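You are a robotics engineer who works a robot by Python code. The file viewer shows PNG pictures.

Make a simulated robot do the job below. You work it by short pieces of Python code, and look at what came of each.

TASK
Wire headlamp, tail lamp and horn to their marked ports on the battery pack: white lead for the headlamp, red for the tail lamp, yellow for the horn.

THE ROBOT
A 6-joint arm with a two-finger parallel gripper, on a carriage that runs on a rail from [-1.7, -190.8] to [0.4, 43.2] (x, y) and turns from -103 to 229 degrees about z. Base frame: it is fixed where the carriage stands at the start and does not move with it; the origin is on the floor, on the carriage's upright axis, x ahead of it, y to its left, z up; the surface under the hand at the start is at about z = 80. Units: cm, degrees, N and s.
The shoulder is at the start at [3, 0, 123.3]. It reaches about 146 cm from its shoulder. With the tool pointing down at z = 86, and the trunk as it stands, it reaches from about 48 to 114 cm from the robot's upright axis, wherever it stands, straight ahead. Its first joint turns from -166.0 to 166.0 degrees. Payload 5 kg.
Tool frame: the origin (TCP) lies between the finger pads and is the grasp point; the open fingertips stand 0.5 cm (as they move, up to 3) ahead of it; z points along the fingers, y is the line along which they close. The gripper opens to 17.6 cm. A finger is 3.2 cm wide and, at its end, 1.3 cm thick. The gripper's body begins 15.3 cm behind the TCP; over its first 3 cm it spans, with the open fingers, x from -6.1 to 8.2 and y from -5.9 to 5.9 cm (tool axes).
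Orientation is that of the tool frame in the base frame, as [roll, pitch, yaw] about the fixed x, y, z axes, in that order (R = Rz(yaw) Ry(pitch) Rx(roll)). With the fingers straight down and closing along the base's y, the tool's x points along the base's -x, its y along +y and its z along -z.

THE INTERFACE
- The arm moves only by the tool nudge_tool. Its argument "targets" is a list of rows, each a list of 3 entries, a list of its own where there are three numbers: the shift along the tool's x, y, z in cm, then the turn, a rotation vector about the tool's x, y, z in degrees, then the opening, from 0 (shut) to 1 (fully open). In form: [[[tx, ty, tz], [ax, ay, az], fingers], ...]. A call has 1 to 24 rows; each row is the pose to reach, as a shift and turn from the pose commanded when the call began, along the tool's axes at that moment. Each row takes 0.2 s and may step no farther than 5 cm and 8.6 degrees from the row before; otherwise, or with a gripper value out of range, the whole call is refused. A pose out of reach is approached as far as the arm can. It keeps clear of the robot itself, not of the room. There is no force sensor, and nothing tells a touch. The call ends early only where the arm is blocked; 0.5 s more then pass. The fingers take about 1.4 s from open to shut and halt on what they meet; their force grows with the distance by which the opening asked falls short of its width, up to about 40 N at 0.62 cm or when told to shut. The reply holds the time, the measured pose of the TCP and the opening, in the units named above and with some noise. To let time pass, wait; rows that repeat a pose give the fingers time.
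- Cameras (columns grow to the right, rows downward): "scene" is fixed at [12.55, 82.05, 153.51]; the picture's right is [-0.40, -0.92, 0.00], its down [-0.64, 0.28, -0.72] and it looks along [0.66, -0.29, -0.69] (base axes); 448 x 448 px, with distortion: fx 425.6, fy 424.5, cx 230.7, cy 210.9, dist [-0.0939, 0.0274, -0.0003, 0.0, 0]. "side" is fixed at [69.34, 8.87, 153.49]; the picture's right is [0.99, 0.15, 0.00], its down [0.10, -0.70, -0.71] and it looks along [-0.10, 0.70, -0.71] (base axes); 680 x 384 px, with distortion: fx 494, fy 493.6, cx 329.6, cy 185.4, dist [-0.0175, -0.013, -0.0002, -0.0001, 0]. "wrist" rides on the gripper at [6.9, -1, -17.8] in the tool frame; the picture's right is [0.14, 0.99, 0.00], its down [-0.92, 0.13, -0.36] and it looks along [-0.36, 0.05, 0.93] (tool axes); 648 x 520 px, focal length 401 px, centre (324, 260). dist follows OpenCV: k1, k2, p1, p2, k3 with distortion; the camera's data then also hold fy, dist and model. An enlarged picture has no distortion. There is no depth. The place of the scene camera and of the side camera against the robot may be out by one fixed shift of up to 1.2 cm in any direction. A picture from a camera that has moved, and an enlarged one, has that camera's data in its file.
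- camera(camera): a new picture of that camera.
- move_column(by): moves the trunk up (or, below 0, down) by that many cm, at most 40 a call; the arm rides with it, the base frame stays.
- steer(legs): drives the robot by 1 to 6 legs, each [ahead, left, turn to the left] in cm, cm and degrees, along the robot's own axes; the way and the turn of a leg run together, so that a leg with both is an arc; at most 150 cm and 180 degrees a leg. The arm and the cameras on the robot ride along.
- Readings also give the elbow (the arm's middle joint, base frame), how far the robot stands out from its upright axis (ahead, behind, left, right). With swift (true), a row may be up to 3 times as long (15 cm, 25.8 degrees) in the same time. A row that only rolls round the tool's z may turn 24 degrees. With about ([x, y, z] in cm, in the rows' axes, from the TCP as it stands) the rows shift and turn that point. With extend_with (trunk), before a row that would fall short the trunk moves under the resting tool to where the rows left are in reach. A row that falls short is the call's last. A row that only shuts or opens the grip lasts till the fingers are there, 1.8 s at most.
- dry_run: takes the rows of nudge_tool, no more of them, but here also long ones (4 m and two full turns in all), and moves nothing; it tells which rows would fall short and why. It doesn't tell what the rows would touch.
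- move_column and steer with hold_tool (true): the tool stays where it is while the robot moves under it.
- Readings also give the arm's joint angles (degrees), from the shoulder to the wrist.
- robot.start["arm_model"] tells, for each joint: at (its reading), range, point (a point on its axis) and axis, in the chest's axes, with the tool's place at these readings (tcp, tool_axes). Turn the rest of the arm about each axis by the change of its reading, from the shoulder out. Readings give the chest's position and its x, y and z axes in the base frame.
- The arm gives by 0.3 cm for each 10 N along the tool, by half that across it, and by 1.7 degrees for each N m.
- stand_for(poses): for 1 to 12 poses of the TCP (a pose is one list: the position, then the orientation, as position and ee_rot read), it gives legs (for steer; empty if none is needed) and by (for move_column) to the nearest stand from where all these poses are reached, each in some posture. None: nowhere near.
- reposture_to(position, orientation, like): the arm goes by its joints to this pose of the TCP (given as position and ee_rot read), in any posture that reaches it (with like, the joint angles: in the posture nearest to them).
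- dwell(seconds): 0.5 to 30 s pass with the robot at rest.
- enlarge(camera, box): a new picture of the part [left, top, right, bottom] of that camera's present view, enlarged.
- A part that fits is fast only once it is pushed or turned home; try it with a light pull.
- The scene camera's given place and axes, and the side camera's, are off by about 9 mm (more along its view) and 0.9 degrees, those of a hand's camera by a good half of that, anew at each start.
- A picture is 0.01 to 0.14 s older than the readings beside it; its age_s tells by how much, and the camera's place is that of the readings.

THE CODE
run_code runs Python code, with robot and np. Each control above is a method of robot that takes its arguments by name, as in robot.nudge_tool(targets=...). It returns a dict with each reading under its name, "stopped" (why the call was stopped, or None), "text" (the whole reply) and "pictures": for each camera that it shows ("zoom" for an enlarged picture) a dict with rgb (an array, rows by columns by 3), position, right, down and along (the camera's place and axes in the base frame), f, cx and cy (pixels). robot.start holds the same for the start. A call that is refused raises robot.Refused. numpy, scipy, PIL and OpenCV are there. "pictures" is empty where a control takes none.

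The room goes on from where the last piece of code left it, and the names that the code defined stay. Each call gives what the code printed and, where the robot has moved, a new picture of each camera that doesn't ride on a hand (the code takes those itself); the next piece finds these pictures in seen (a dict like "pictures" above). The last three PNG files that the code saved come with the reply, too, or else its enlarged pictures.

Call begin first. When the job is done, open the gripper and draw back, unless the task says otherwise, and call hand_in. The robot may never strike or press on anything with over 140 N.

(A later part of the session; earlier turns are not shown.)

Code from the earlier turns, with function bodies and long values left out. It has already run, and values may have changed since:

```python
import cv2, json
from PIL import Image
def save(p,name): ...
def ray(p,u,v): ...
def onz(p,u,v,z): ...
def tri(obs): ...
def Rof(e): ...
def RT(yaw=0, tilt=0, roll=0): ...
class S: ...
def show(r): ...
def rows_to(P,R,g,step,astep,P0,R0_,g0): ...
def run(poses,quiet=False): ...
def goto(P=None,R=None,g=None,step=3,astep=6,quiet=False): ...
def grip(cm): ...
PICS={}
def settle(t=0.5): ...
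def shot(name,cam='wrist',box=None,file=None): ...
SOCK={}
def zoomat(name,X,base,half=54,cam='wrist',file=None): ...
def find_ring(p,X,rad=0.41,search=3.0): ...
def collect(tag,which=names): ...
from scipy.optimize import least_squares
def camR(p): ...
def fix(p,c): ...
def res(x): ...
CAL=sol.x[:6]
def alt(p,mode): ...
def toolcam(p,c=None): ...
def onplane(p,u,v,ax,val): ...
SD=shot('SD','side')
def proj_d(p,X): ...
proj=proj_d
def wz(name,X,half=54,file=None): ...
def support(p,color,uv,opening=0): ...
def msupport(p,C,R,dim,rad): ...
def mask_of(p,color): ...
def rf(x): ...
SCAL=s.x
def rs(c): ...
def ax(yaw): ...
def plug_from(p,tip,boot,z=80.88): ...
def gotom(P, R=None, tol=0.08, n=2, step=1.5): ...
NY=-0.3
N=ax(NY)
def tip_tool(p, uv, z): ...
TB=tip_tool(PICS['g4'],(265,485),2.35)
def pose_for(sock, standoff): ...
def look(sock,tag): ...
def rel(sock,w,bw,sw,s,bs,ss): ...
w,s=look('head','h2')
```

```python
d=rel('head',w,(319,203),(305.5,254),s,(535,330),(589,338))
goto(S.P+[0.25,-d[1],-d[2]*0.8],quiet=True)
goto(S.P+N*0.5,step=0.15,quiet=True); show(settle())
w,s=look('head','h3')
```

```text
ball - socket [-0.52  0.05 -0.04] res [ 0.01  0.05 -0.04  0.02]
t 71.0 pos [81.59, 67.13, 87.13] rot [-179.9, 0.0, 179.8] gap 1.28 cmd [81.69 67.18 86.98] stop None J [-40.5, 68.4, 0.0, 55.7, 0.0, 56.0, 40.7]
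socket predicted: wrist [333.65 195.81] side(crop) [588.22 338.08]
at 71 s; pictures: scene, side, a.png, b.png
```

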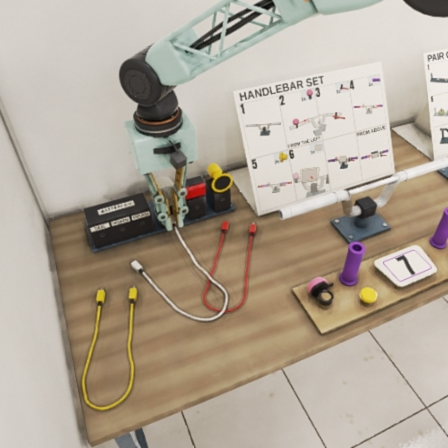

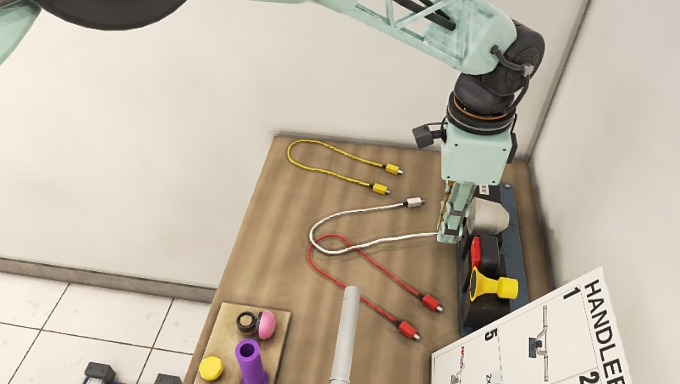

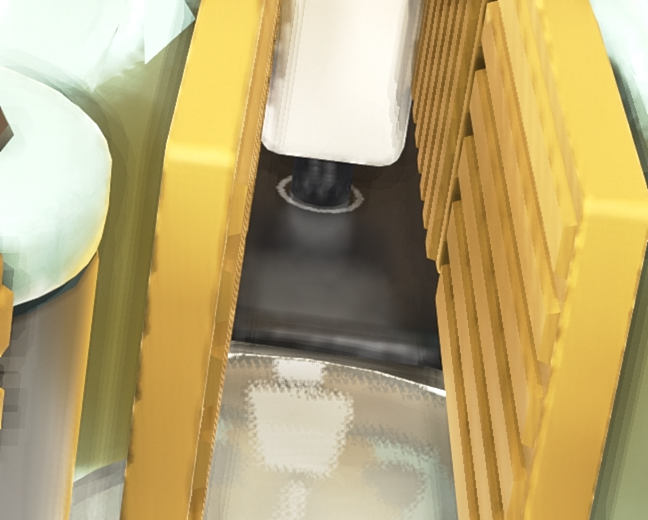

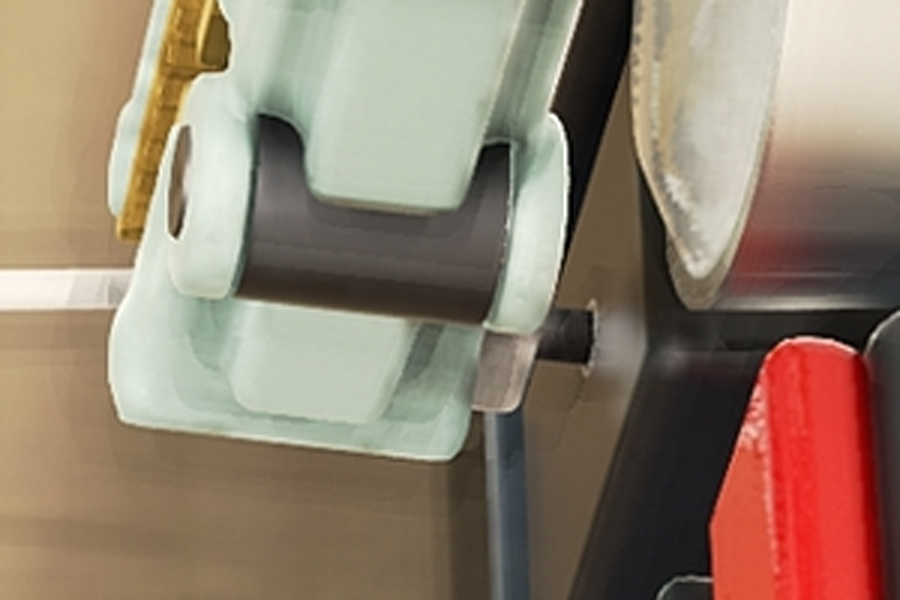

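```python
goto(S.P+N*0.55,step=0.15,quiet=True); show(settle())
w,s=look('head','h4')
import shutil; shutil.copy('b.png','c.png')
goto(S.P+N*0.25,step=0.1,quiet=True); show(settle())
w,s=look('head','h5')
```

```text
t 72.8 pos [82.01, 67.15, 87.16] rot [-179.8, -0.4, 179.7] gap 1.28 cmd [82.24 67.18 86.98] stop None J [-40.3, 68.9, 0.0, 54.6, 0.1, 56.9, 40.5]
socket predicted: wrist [332.18 138.41] side(crop) [588.22 338.08]
t 74.2 pos [82.18, 67.32, 87.04] rot [-179.9, -0.4, 179.7] gap 1.28 cmd [82.49 67.18 86.98] stop None J [-40.2, 69.1, 0.0, 54.1, 0.2, 57.3, 40.4]
socket predicted: wrist [351.31 124.89] side(crop) [588.22 338.08]
at 74 s; pictures: scene, side, c.png, a.png, b.png
```

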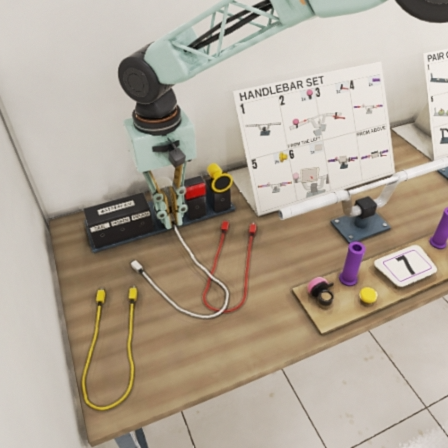

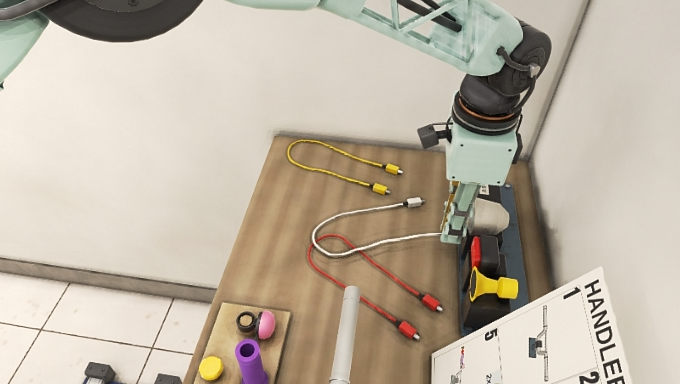

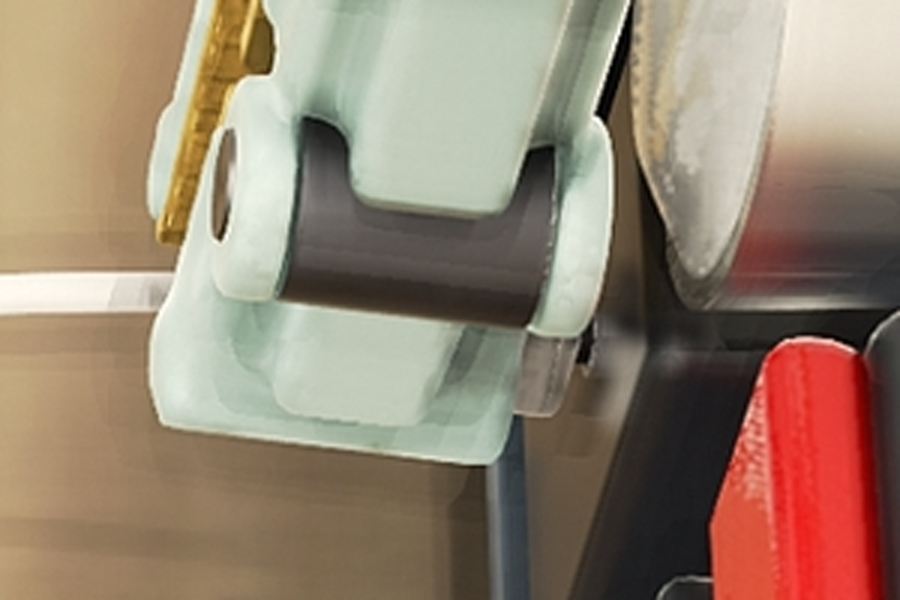

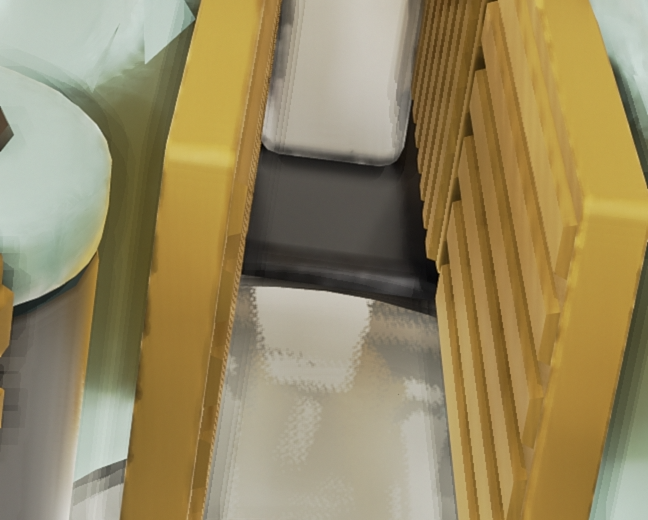

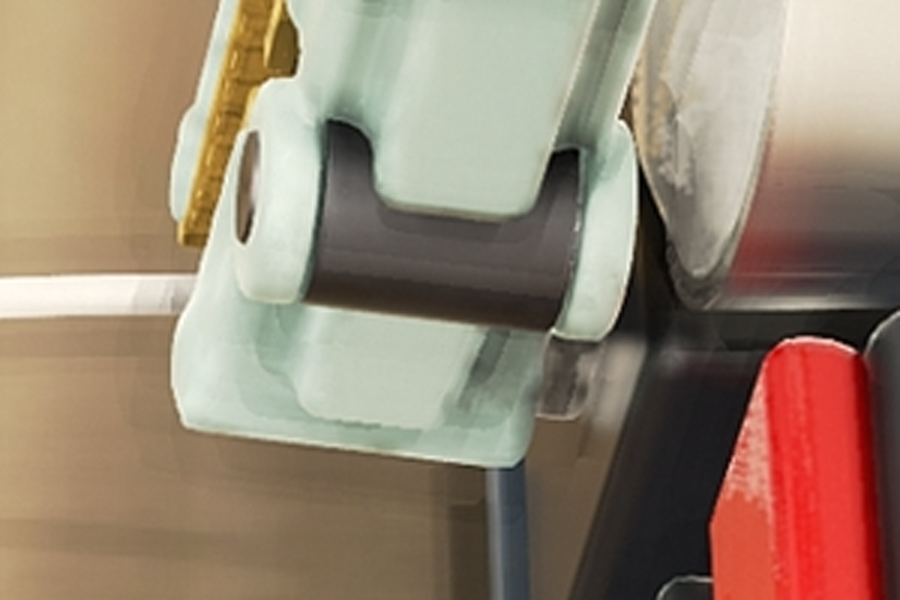

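```python
def track(s0,s1,box=(170,390,440,460)):
    # shift of the fingertip between two side enlargements, in cm along x
    f=lambda s: cv2.resize(s['rgb'][92:292,190:490],None,fx=3,fy=3,interpolation=cv2.INTER_CUBIC)
    a,b=f(s0),f(s1); x0,y0,x1,y1=box
    m=cv2.matchTemplate(b,a[y0:y1,x0:x1],cv2.TM_CCOEFF_NORMED); _,v,_,l=cv2.minMaxLoc(m)
    return (l[0]-x0,l[1]-y0,round(v,2))
bx=(180,340,330,450)
Sd=fix(s,SCAL); print('px/cm',(proj(Sd,SOCK['head']+N)-proj(Sd,SOCK['head']))*3)
for k in ('h1s','h2s','h3s','h4s'): print(k,track(PICS['h5s'],PICS[k],bx))
goto(S.P+N*0.15,step=0.1,quiet=True); show(settle())
w,s=look('head','h6'); print(track(PICS['h5s'],s,bx))
shutil.copy('b.png','c.png')
```

```text
px/cm [103.01  12.81]
h1s (-169, -28, 0.97)
h2s (-129, -12, 0.98)
h3s (-64, -6, 0.98)
h4s (-22, -2, 0.99)
t 75.2 pos [82.18, 67.32, 87.04] rot [-179.9, -0.5, 179.7] gap 1.28 cmd [82.64 67.18 86.98] stop None J [-40.2, 69.1, 0.0, 54.0, 0.3, 57.4, 40.3]
socket predicted: wrist [351.94 124.48] side(crop) [588.22 338.08]
(0, 0, 1.0)
at 75 s; pictures: scene, side, a.png, b.png, c.png
```

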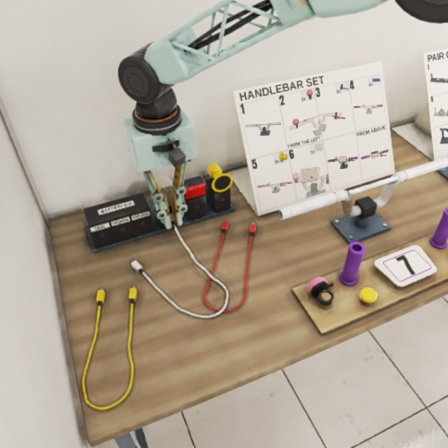

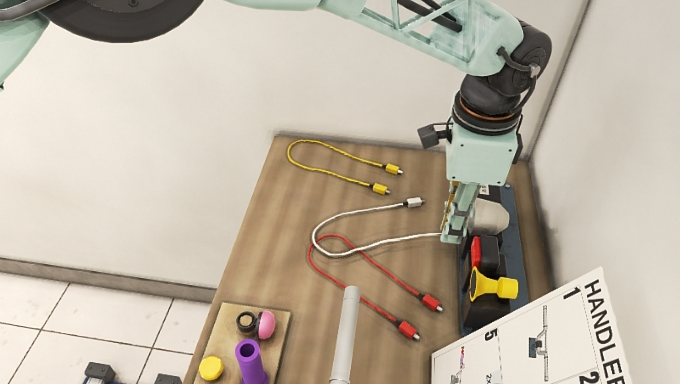

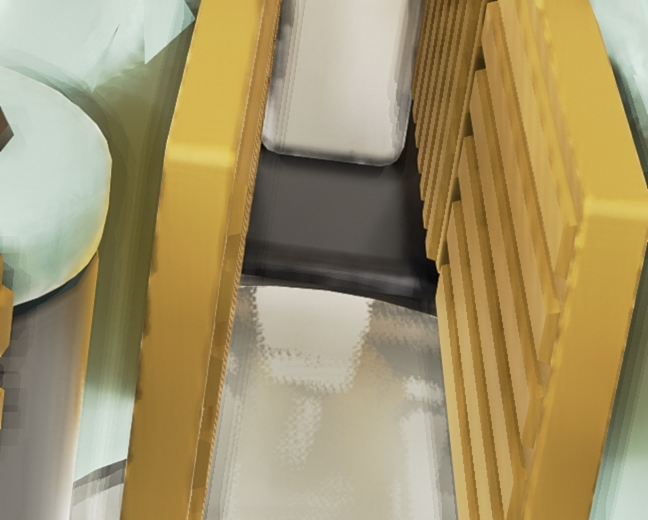

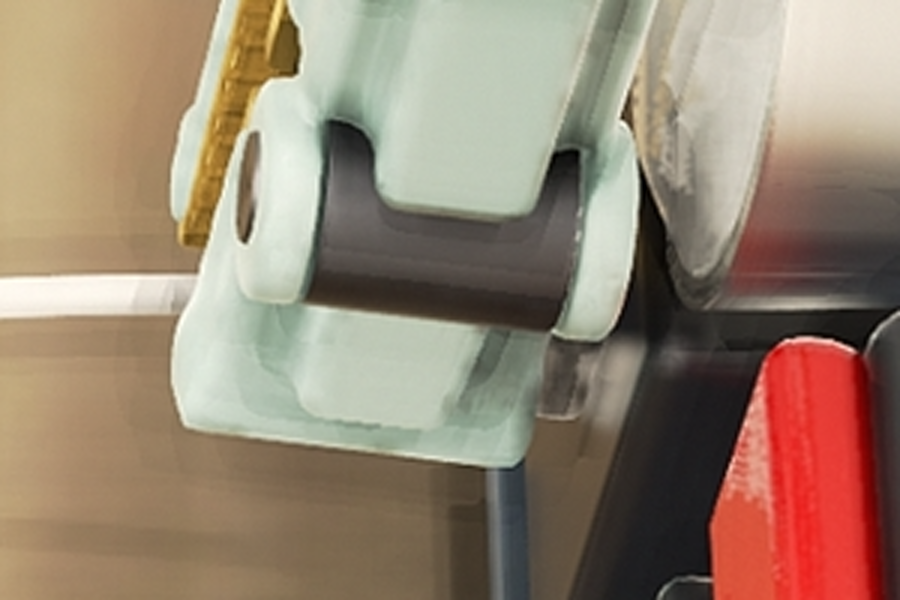

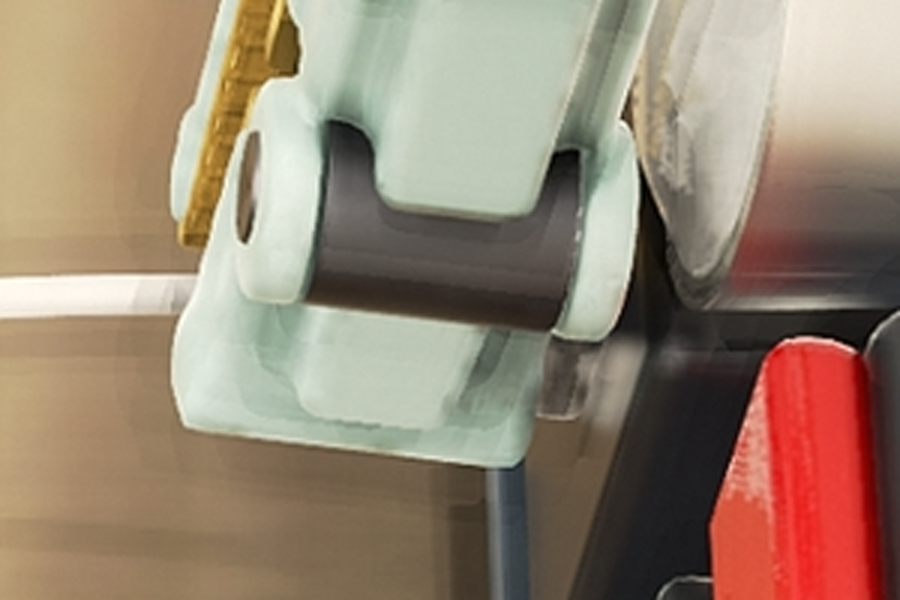

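```python
for dx in (0.35,0.15,0.12):
    goto(S.P-N*dx,step=0.12,quiet=True); show(settle())
    w,s=look('head','h7'); print(track(PICS['h5s'],s,bx))
```

```text
t 76.6 pos [82.17, 67.31, 87.03] rot [180.0, -0.3, 179.9] gap 1.28 cmd [82.29 67.18 86.98] stop None J [-40.3, 68.9, 0.0, 54.6, 0.1, 56.7, 40.3]
socket predicted: wrist [340.   116.67] side(crop) [588.22 338.08]
(0, 2, 0.99)
t 77.7 pos [82.16, 67.3, 87.02] rot [179.8, -0.1, 179.9] gap 1.28 cmd [82.14 67.18 86.98] stop None J [-40.3, 68.7, 0.0, 55.1, 0.0, 56.2, 40.3]
socket predicted: wrist [330.84 138.41] side(crop) [588.22 338.08]
(-1, 3, 0.98)
t 78.5 pos [82.16, 67.3, 87.02] rot [179.8, 0.0, 179.9] gap 1.28 cmd [82.02 67.18 86.98] stop None J [-40.3, 68.7, 0.0, 55.1, 0.0, 56.2, 40.3]
socket predicted: wrist [331.23 138.12] side(crop) [588.22 338.08]
(0, 4, 0.98)
at 79 s; pictures: scene, side, a.png, b.png
```

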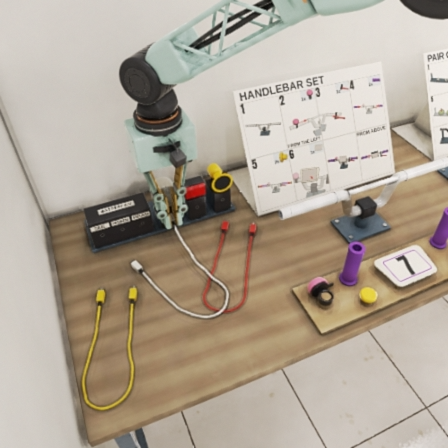

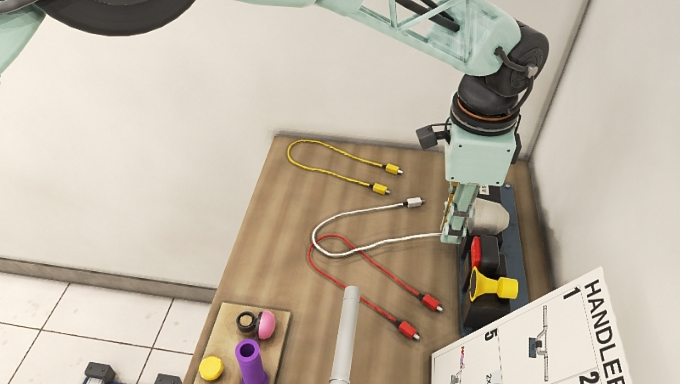

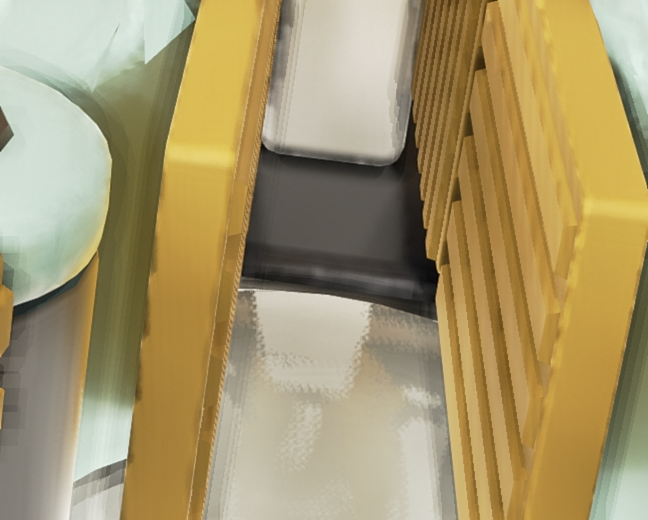

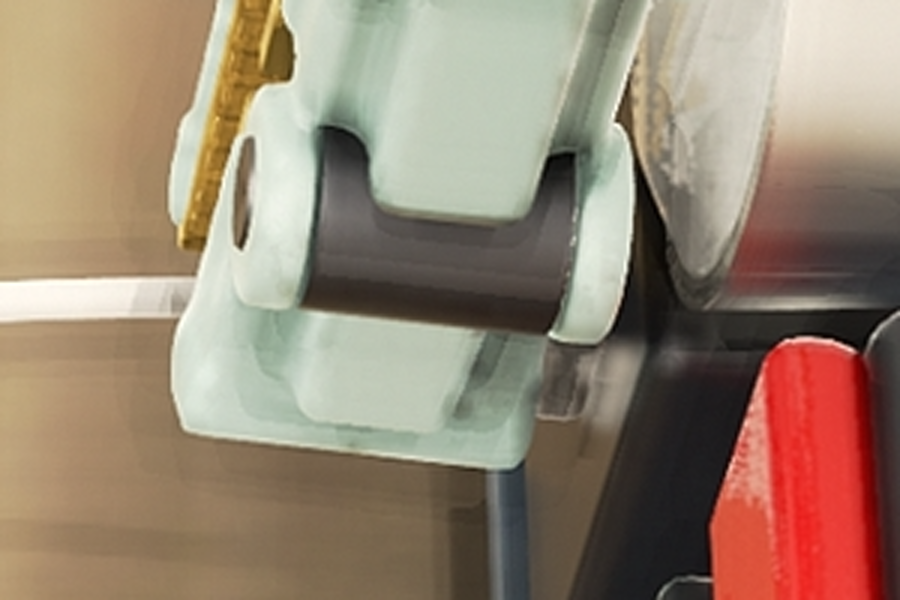

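```python
goto(S.P+N*0.3,step=0.15,quiet=True); settle()
grip(3.0); settle()
goto(S.P+[-0.7,0,0.7],step=0.7,quiet=True); goto(S.P+[-1,0,5],step=2,quiet=True)
goto([73,76,93],g=0.5,quiet=True); show(settle())
b=shot('E0',file='a.png')
zoomat('chk',SOCK['head']-N*1.5,fix(SD,SCAL),57,'side','b.png')
wz('w2',[75.7,77.5,80.9],file='c.png');
```

```text
t 80.4 pos [82.46, 66.98, 87.12] rot [180.0, -0.2, 179.9] gap 2.97 cmd [82.32 67.18 86.98] stop None J [-40.1, 69.0, 0.0, 54.3, 0.1, 56.9, 40.2]
t 84.7 pos [73.26, 76.22, 92.93] rot [-179.8, 0.1, 179.8] gap 8.8 cmd [73. 76. 93.] stop None J [-47.4, 65.2, 0.0, 55.6, -0.2, 59.3, 47.7]
at 85 s; pictures: scene, side, a.png, b.png, c.png
```

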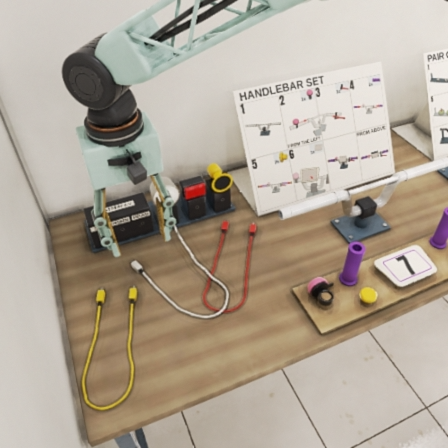

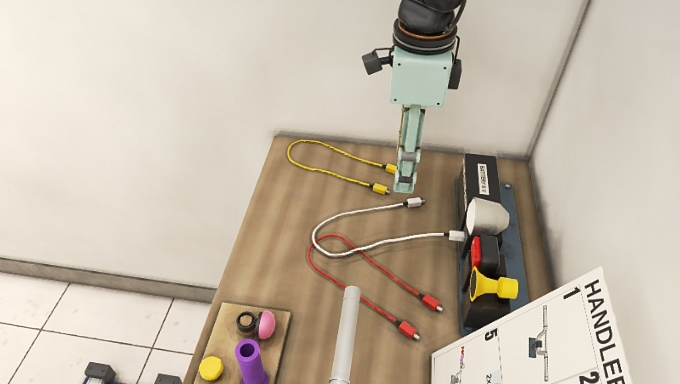

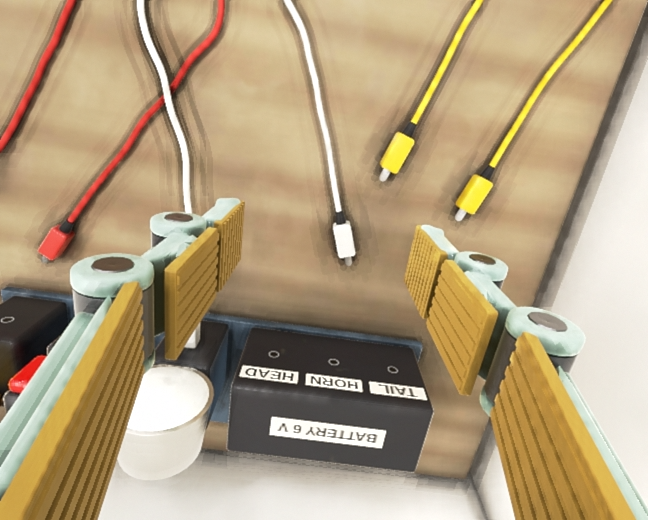

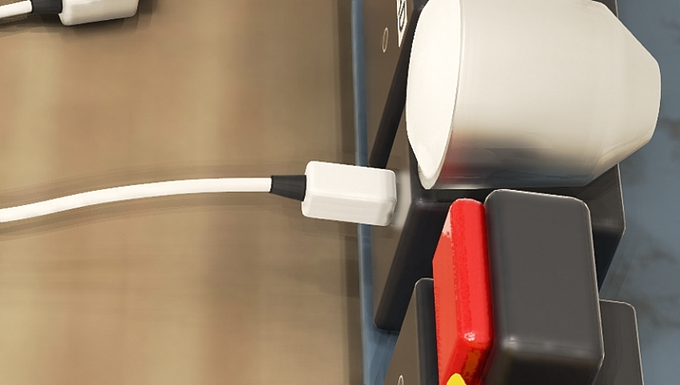

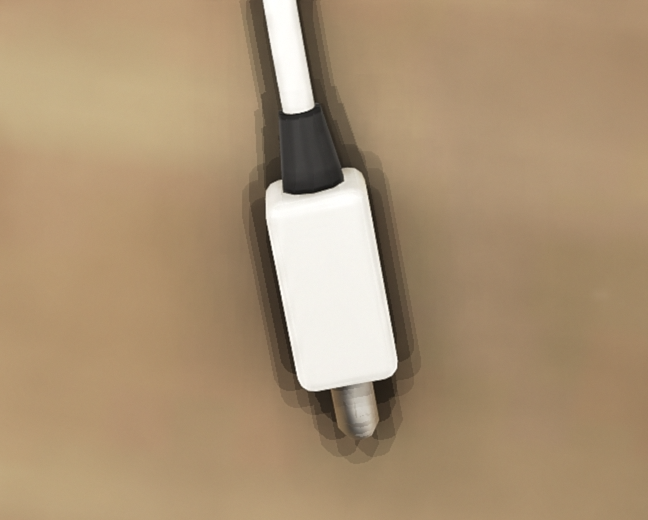

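```python
C,yaw=plug_from(PICS['w2'],(361,437),(299,110))
def hover(C,yaw,zs=85.3):
    G=C-1.05*ax(yaw)
    goto([G[0],G[1],max(S.P[2],90)],RT(yaw),g=3.2/17.6,quiet=True); S.off=np.array([-0.12,0.03,-0.1])
    goto(np.array([G[0],G[1],88])+S.off,step=2,quiet=True)
    gotom([G[0],G[1],zs],n=0)
    shot('g0','wrist',[260,190,410,310],'a.png')
hover(C,yaw)
```

```text
tip [78.07 78.41 80.88] len 4.53 yaw 19.3 centre [75.95 77.67 80.88]  rel tool [-2.66  1.5  12.05]
t 88.3 pos [74.99, 77.28, 85.3] rot [180.0, -0.1, -160.7] gap 3.27 cmd [74.84 77.35 85.2 ] stop None J [-47.1, 71.9, 0.0, 49.4, 0.0, 58.7, 27.8]
at 88 s; pictures: scene, side, a.png
```

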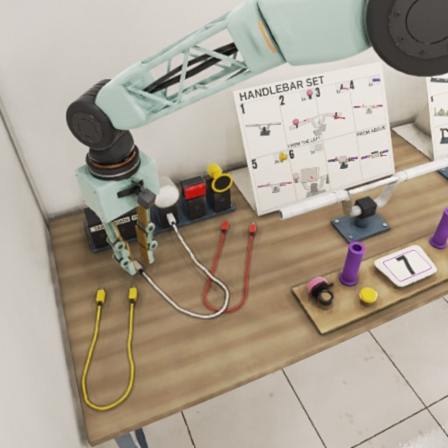

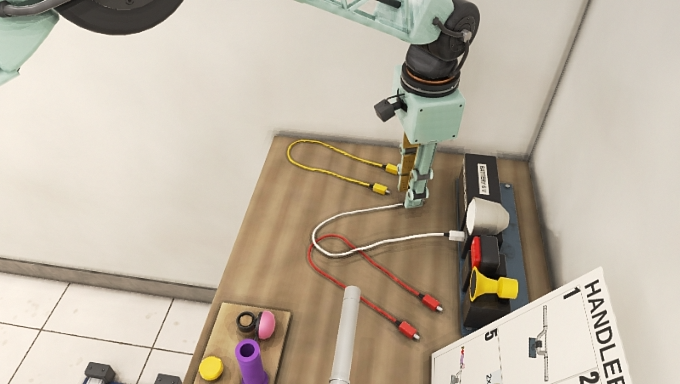

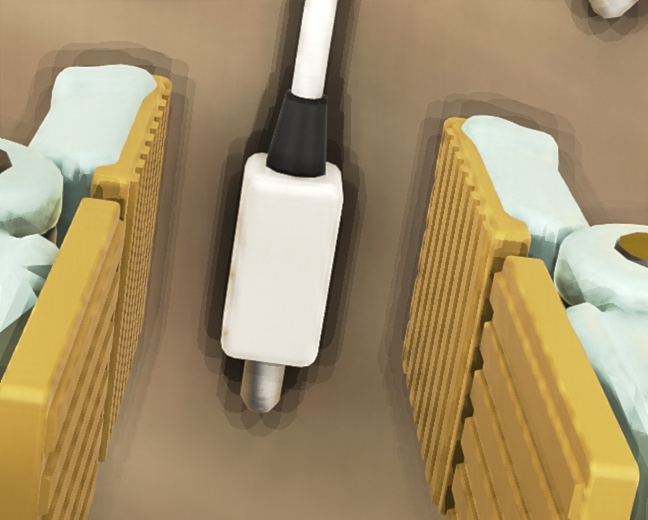

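```python
def take(C,yaw):
    G=C-1.05*ax(yaw)
    goto(np.array([G[0],G[1],83.22])+S.off*[1,1,0]+[0,0,-0.07],RT(yaw),step=0.7,quiet=True); show(settle())
    shot('g2','wrist',[275,225,383,312],'a.png')
    grip(0); settle()
    shot('g3','wrist',[275,225,383,312],'b.png')
    goto(S.P+[0,0,3.9],step=1,quiet=True); show(settle())
    shot('g4','wrist',[275,225,383,312],'c.png')
C,yaw=plug_from(PICS['g0'],(259,412),(309,95))
take(C,yaw)
```

```text
tip [78.26 78.53 80.88] len 4.56 yaw 19.2 centre [76.14 77.79 80.88]  rel tool [-1.26  0.1   4.42]
t 89.7 pos [75.09, 77.34, 83.12] rot [180.0, -0.1, -160.7] gap 3.28 cmd [74.99 77.51 83.15] stop None J [-47.0, 73.3, 0.0, 48.7, 0.0, 58.0, 27.7]
t 90.5 pos [75.09, 77.34, 83.12] rot [180.0, -0.1, -160.7] gap 1.33 cmd [74.99 77.51 83.15] stop None J [-47.0, 73.3, 0.0, 48.7, 0.0, 58.0, 27.7]
t 92.8 pos [75.14, 77.54, 87.27] rot [180.0, -0.1, -160.7] gap 1.33 cmd [74.99 77.51 87.05] stop None J [-47.1, 71.0, 0.0, 49.2, 0.0, 59.8, 27.8]
at 93 s; pictures: scene, side, a.png, b.png, c.png
```

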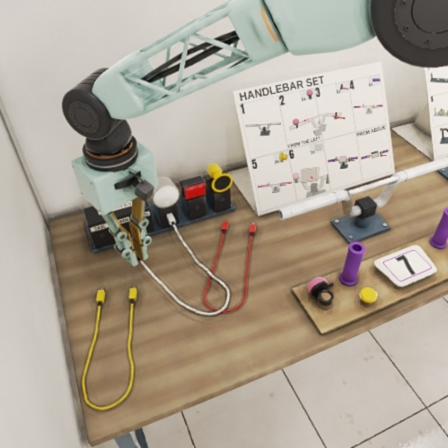

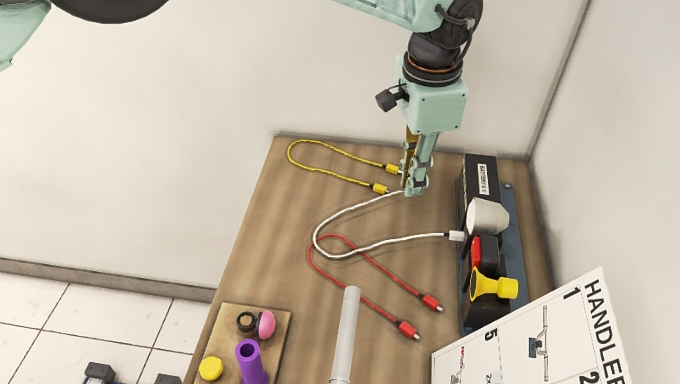

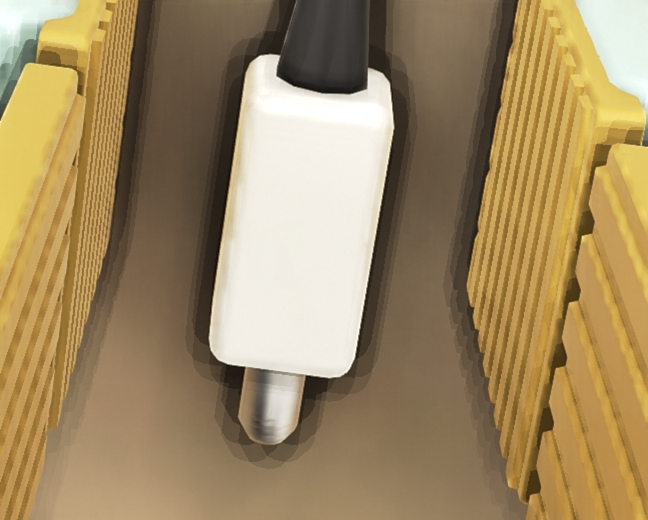

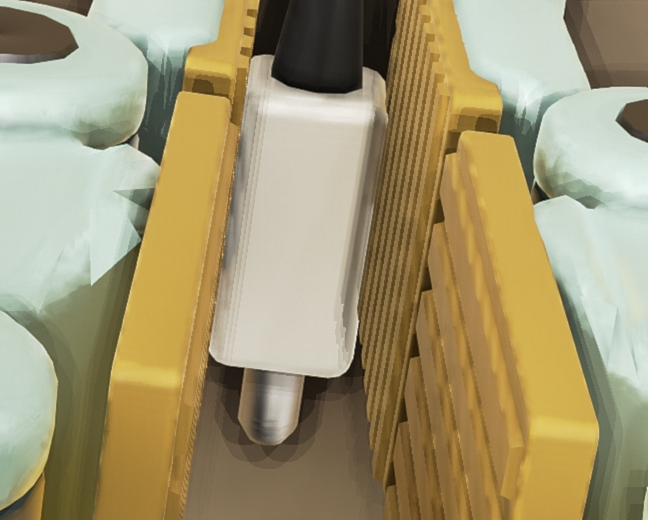

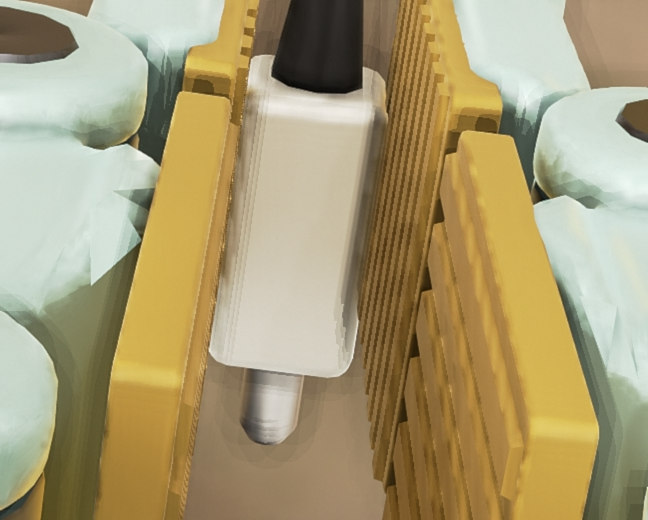

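```python
BALL=np.array([269,415]); TB=tip_tool(PICS['g4'],BALL,2.3); print(TB); BW=BALL+[54,-222]
def approach(sock):
    goto(pose_for(sock,2.0)+[-0.1,0,-0.05],RT(NY),step=1.5,astep=4,quiet=True)
    goto(pose_for(sock,0.45)+[0.03,-0.03,-0.08],step=0.6,quiet=True); show(settle())
approach('bHEAD')
w,s=look('bHEAD','h1')
```

```text
[-3.01 -0.01  2.3 ]
t 95.6 pos [80.77, 73.51, 87.06] rot [180.0, -0.1, 179.5] gap 1.33 cmd [80.81 73.63 86.96] stop None J [-43.4, 72.7, 0.0, 45.0, 0.1, 62.3, 43.7]
socket predicted: wrist [345.7  250.76] side(crop) [586.66 332.32]
at 96 s; pictures: scene, side, a.png, b.png
```

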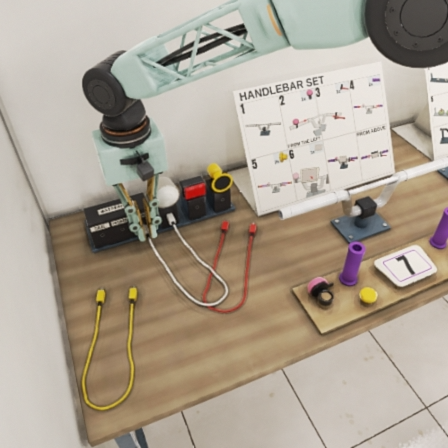

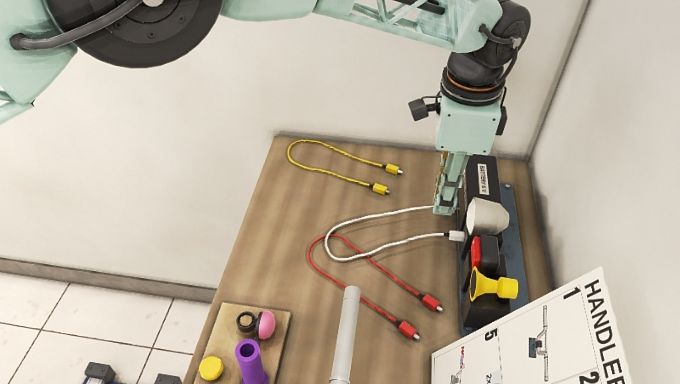

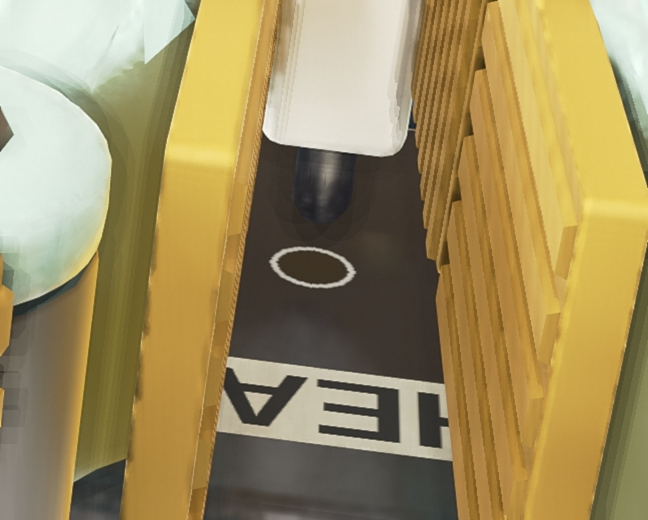

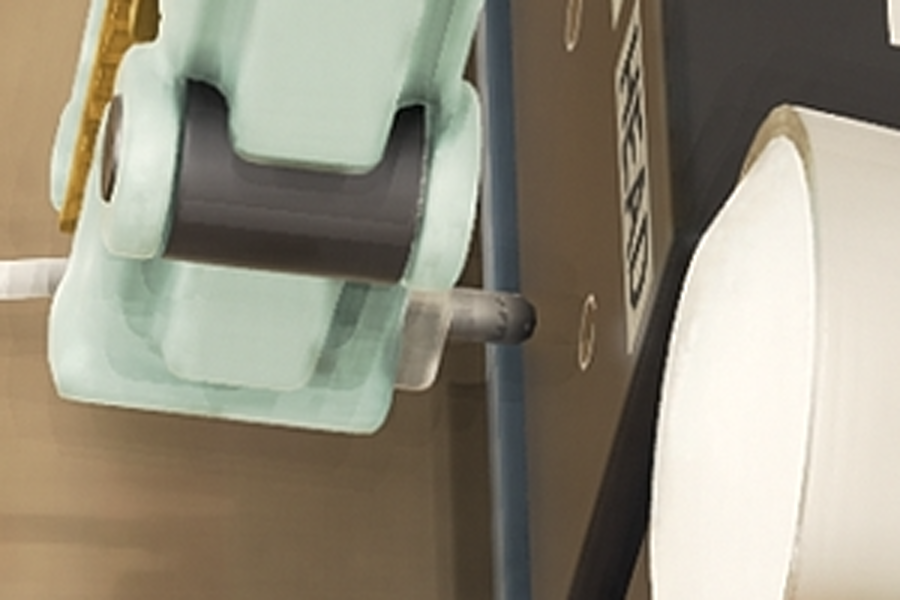

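```python
d=rel('bHEAD',w,BW,(312.5,267.5),s,(511,318),(587,333))
goto(S.P+[-d[0]-0.4,-d[1],-d[2]],quiet=True); show(settle())
w,s=look('bHEAD','h2')
```

```text
ball - socket [-0.8  -0.01  0.09] res [ 0.09  0.62 -0.64  0.28]
t 96.8 pos [81.26, 73.61, 87.0] rot [180.0, -0.1, 179.5] gap 1.33 cmd [81.21 73.64 86.86] stop None J [-43.2, 73.3, 0.0, 43.8, 0.1, 62.9, 43.6]
socket predicted: wrist [335.76 227.33] side(crop) [586.66 332.32]
at 97 s; pictures: scene, side, a.png, b.png
```

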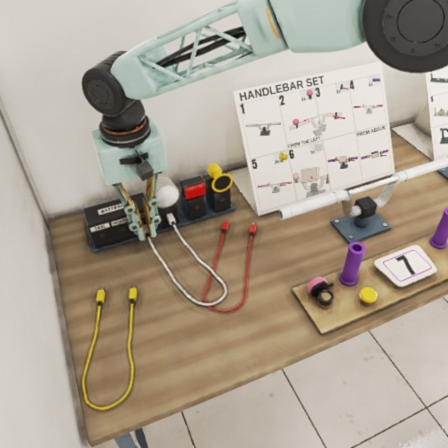

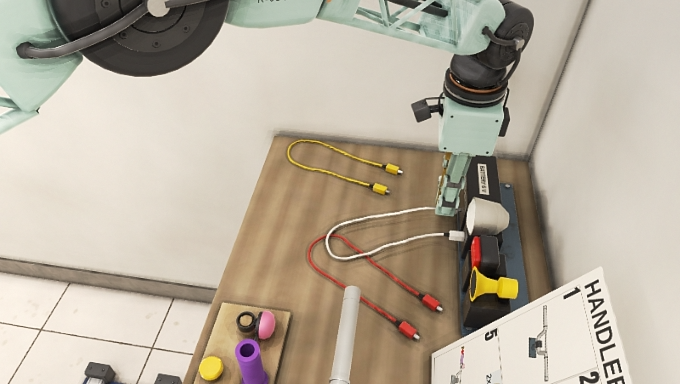

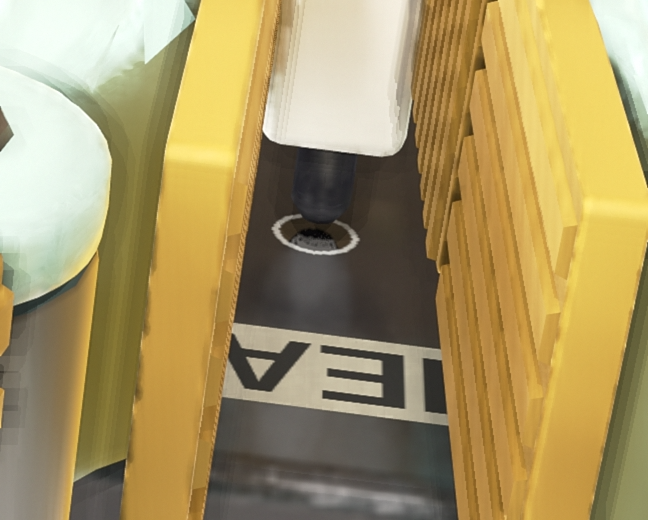

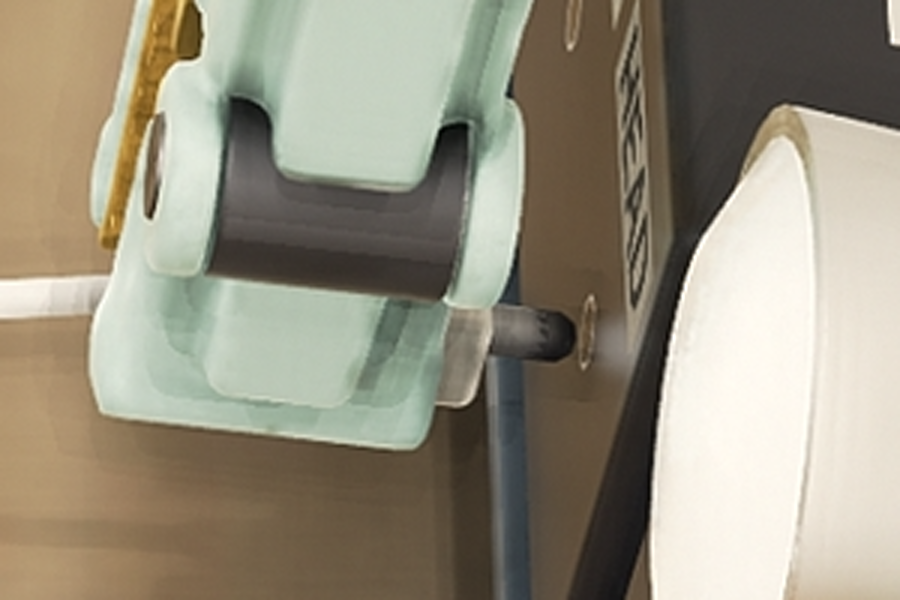

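```python
d=rel('bHEAD',w,BW,(315.5,234),s,(551,335),(587,333))
def push(sock,d,s0,steps,bx):
    Sd=fix(s0,SCAL); k=((proj(Sd,SOCK[sock]+N)-proj(Sd,SOCK[sock]))*3)[0]; x0=S.P[0]
    for dx in steps:
        goto(S.P+N*dx,step=0.15,quiet=True); r=settle()
        w,s=look(sock,'hp'); t=track(s0,s,bx)
        print('cmd depth',round(d[0]+S.P[0]-x0,2),'seen depth',round(d[0]+t[0]/k,2),t,r['position'],r['ee_rot'],r['finger_gap'])
    return w,s
def look(sock,tag):
    w=shot(tag+'w','wrist',[266,262,374,349],'a.png')
    s=zoomat(tag+'s',SOCK[sock]-N*1.5+[0,0,0.3],fix(SD,SCAL),57,'side')
    im=s['rgb'][92:292,190:490]; Image.fromarray(cv2.resize(im,None,fx=3,fy=3,interpolation=cv2.INTER_CUBIC)).save('b.png')
    return w,s
d0=d.copy(); s0=s; bx=(100,330,250,435)
goto(S.P+[0,-d[1],-d[2]*0.8],quiet=True)
w,s=push('bHEAD',d0,s0,[0.6],bx)
```

```text
ball - socket [-0.35  0.02 -0.12] res [ 0.07  0.51 -0.53  0.23]
cmd depth 0.25 seen depth 0.15 (49, -3, 0.99) [81.75, 73.49, 87.08] [180.0, -0.3, 179.6] 1.33
at 99 s; pictures: scene, side, a.png, b.png
```

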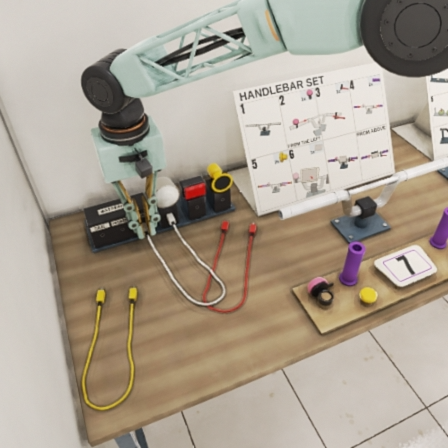

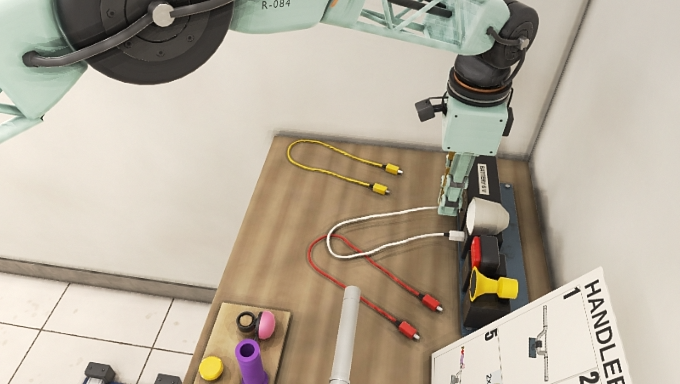

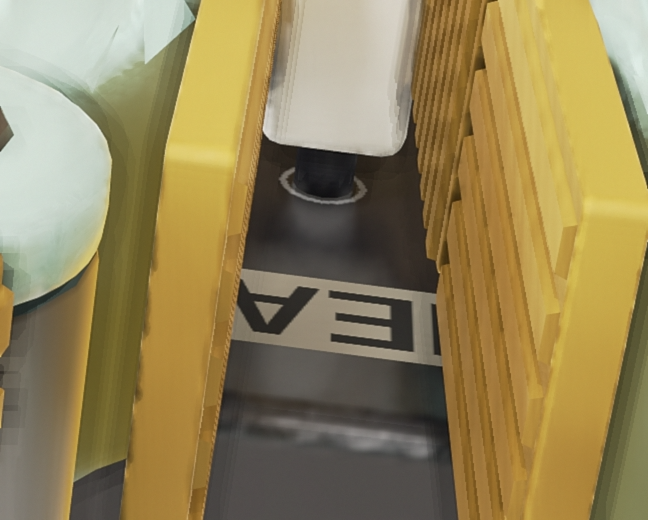

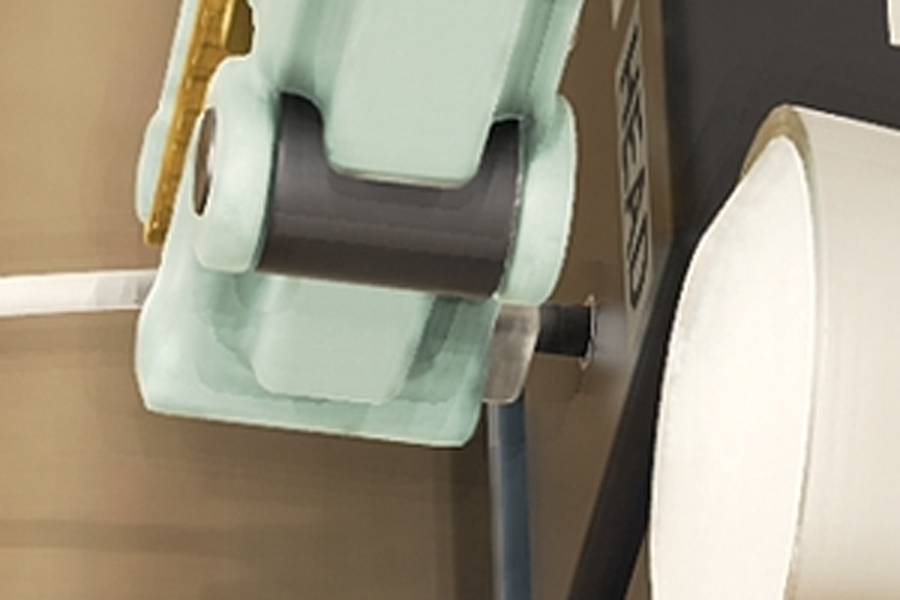

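```python
def push(sock,steps):
    Sd=fix(s0,SCAL); k=((proj(Sd,SOCK[sock]+N)-proj(Sd,SOCK[sock]))*3)[0]; x0=s0['cP'][0]
    for dx in steps:
        goto(S.P+N*dx,step=0.15,quiet=True); r=settle()
        w,s=look(sock,'hp'); t=track(s0,s,bx)
        print('cmd depth',round(d0[0]+S.P[0]-x0,2),'seen depth',round(d0[0]+t[0]/k,2),t,r['position'],r['ee_rot'],r['finger_gap'])
    return w,s
w,s=push('bHEAD',[0.5,0.25,0.15,-0.45,-0.2])
```

```text
cmd depth 0.75 seen depth 0.33 (67, -2, 0.99) [81.9, 73.62, 87.0] [179.9, -0.6, 179.7] 1.27
cmd depth 1.0 seen depth 0.69 (103, 2, 0.99) [82.34, 73.55, 87.11] [180.0, -0.6, 179.6] 1.27
cmd depth 1.15 seen depth 0.78 (112, 3, 0.99) [82.36, 73.56, 87.06] [179.9, -0.6, 179.9] 1.27
cmd depth 0.7 seen depth 0.75 (109, 4, 0.98) [82.34, 73.56, 87.04] [179.9, -0.1, 179.6] 1.27
cmd depth 0.5 seen depth 0.72 (106, 5, 0.98) [82.33, 73.56, 87.02] [179.8, 0.2, 179.6] 1.27
at 105 s; pictures: scene, side, a.png, b.png
```

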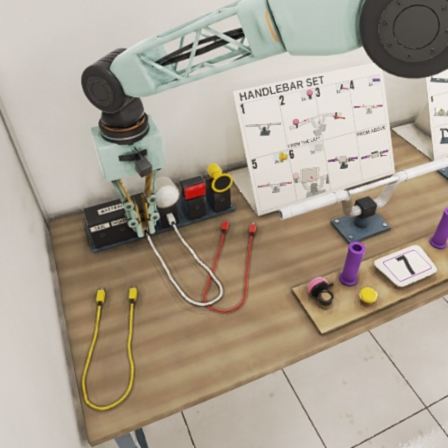

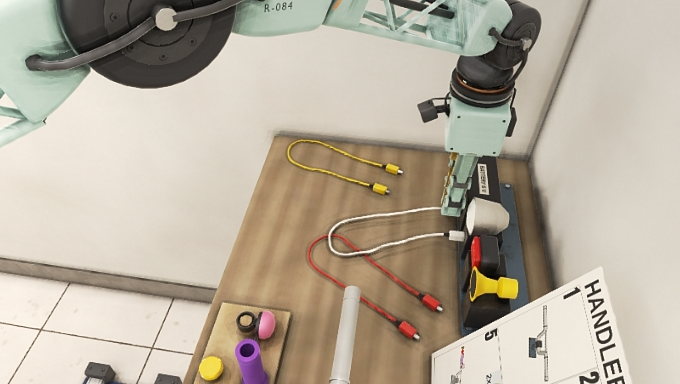

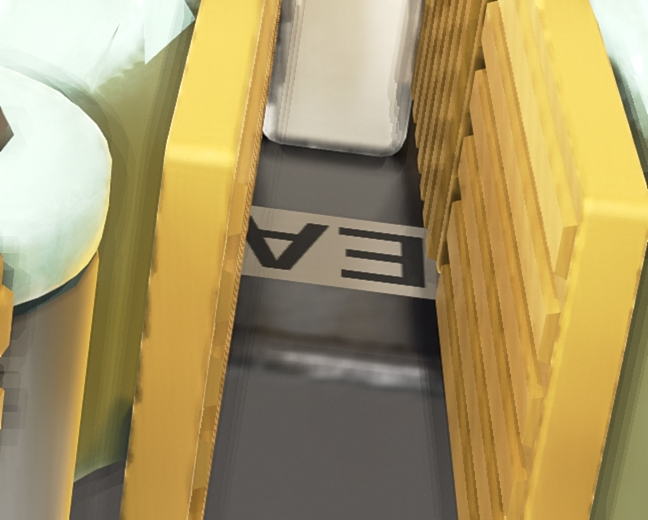

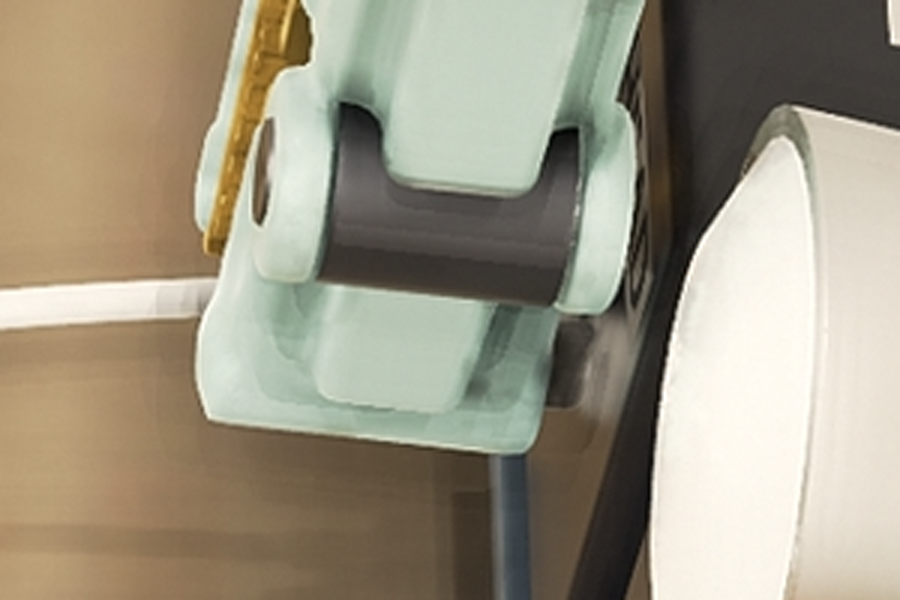

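```python
w,s=push('bHEAD',[0.65,-0.35])
def release(sock):
    goto(g=3.0/17.6,quiet=True); settle()
    goto(S.P+[-0.7,0,0.7],step=0.7,quiet=True); goto(S.P+[-1,0,5],step=2,quiet=True)
release('bHEAD')
goto([70,62,100],g=0.7,quiet=True); show(settle())
b=shot('E1',file='a.png')
zoomat('chk',SOCK['bHEAD']-N*1.5+[0,-3,0],fix(SD,SCAL),57,'side','b.png')
```

```text
cmd depth 1.15 seen depth 0.77 (111, 2, 0.99) [82.36, 73.57, 87.06] [-180.0, -0.6, 179.6] 1.27
cmd depth 0.8 seen depth 0.77 (111, 4, 0.99) [82.35, 73.56, 87.05] [179.9, -0.2, 179.6] 1.27
t 112.9 pos [69.91, 62.0, 99.96] rot [179.9, 0.1, 179.7] gap 12.32 cmd [ 70.  62. 100.] stop None J [-42.8, 50.6, 0.0, 80.9, 0.0, 48.6, 43.2]
at 113 s; pictures: scene, side, a.png, b.png
```

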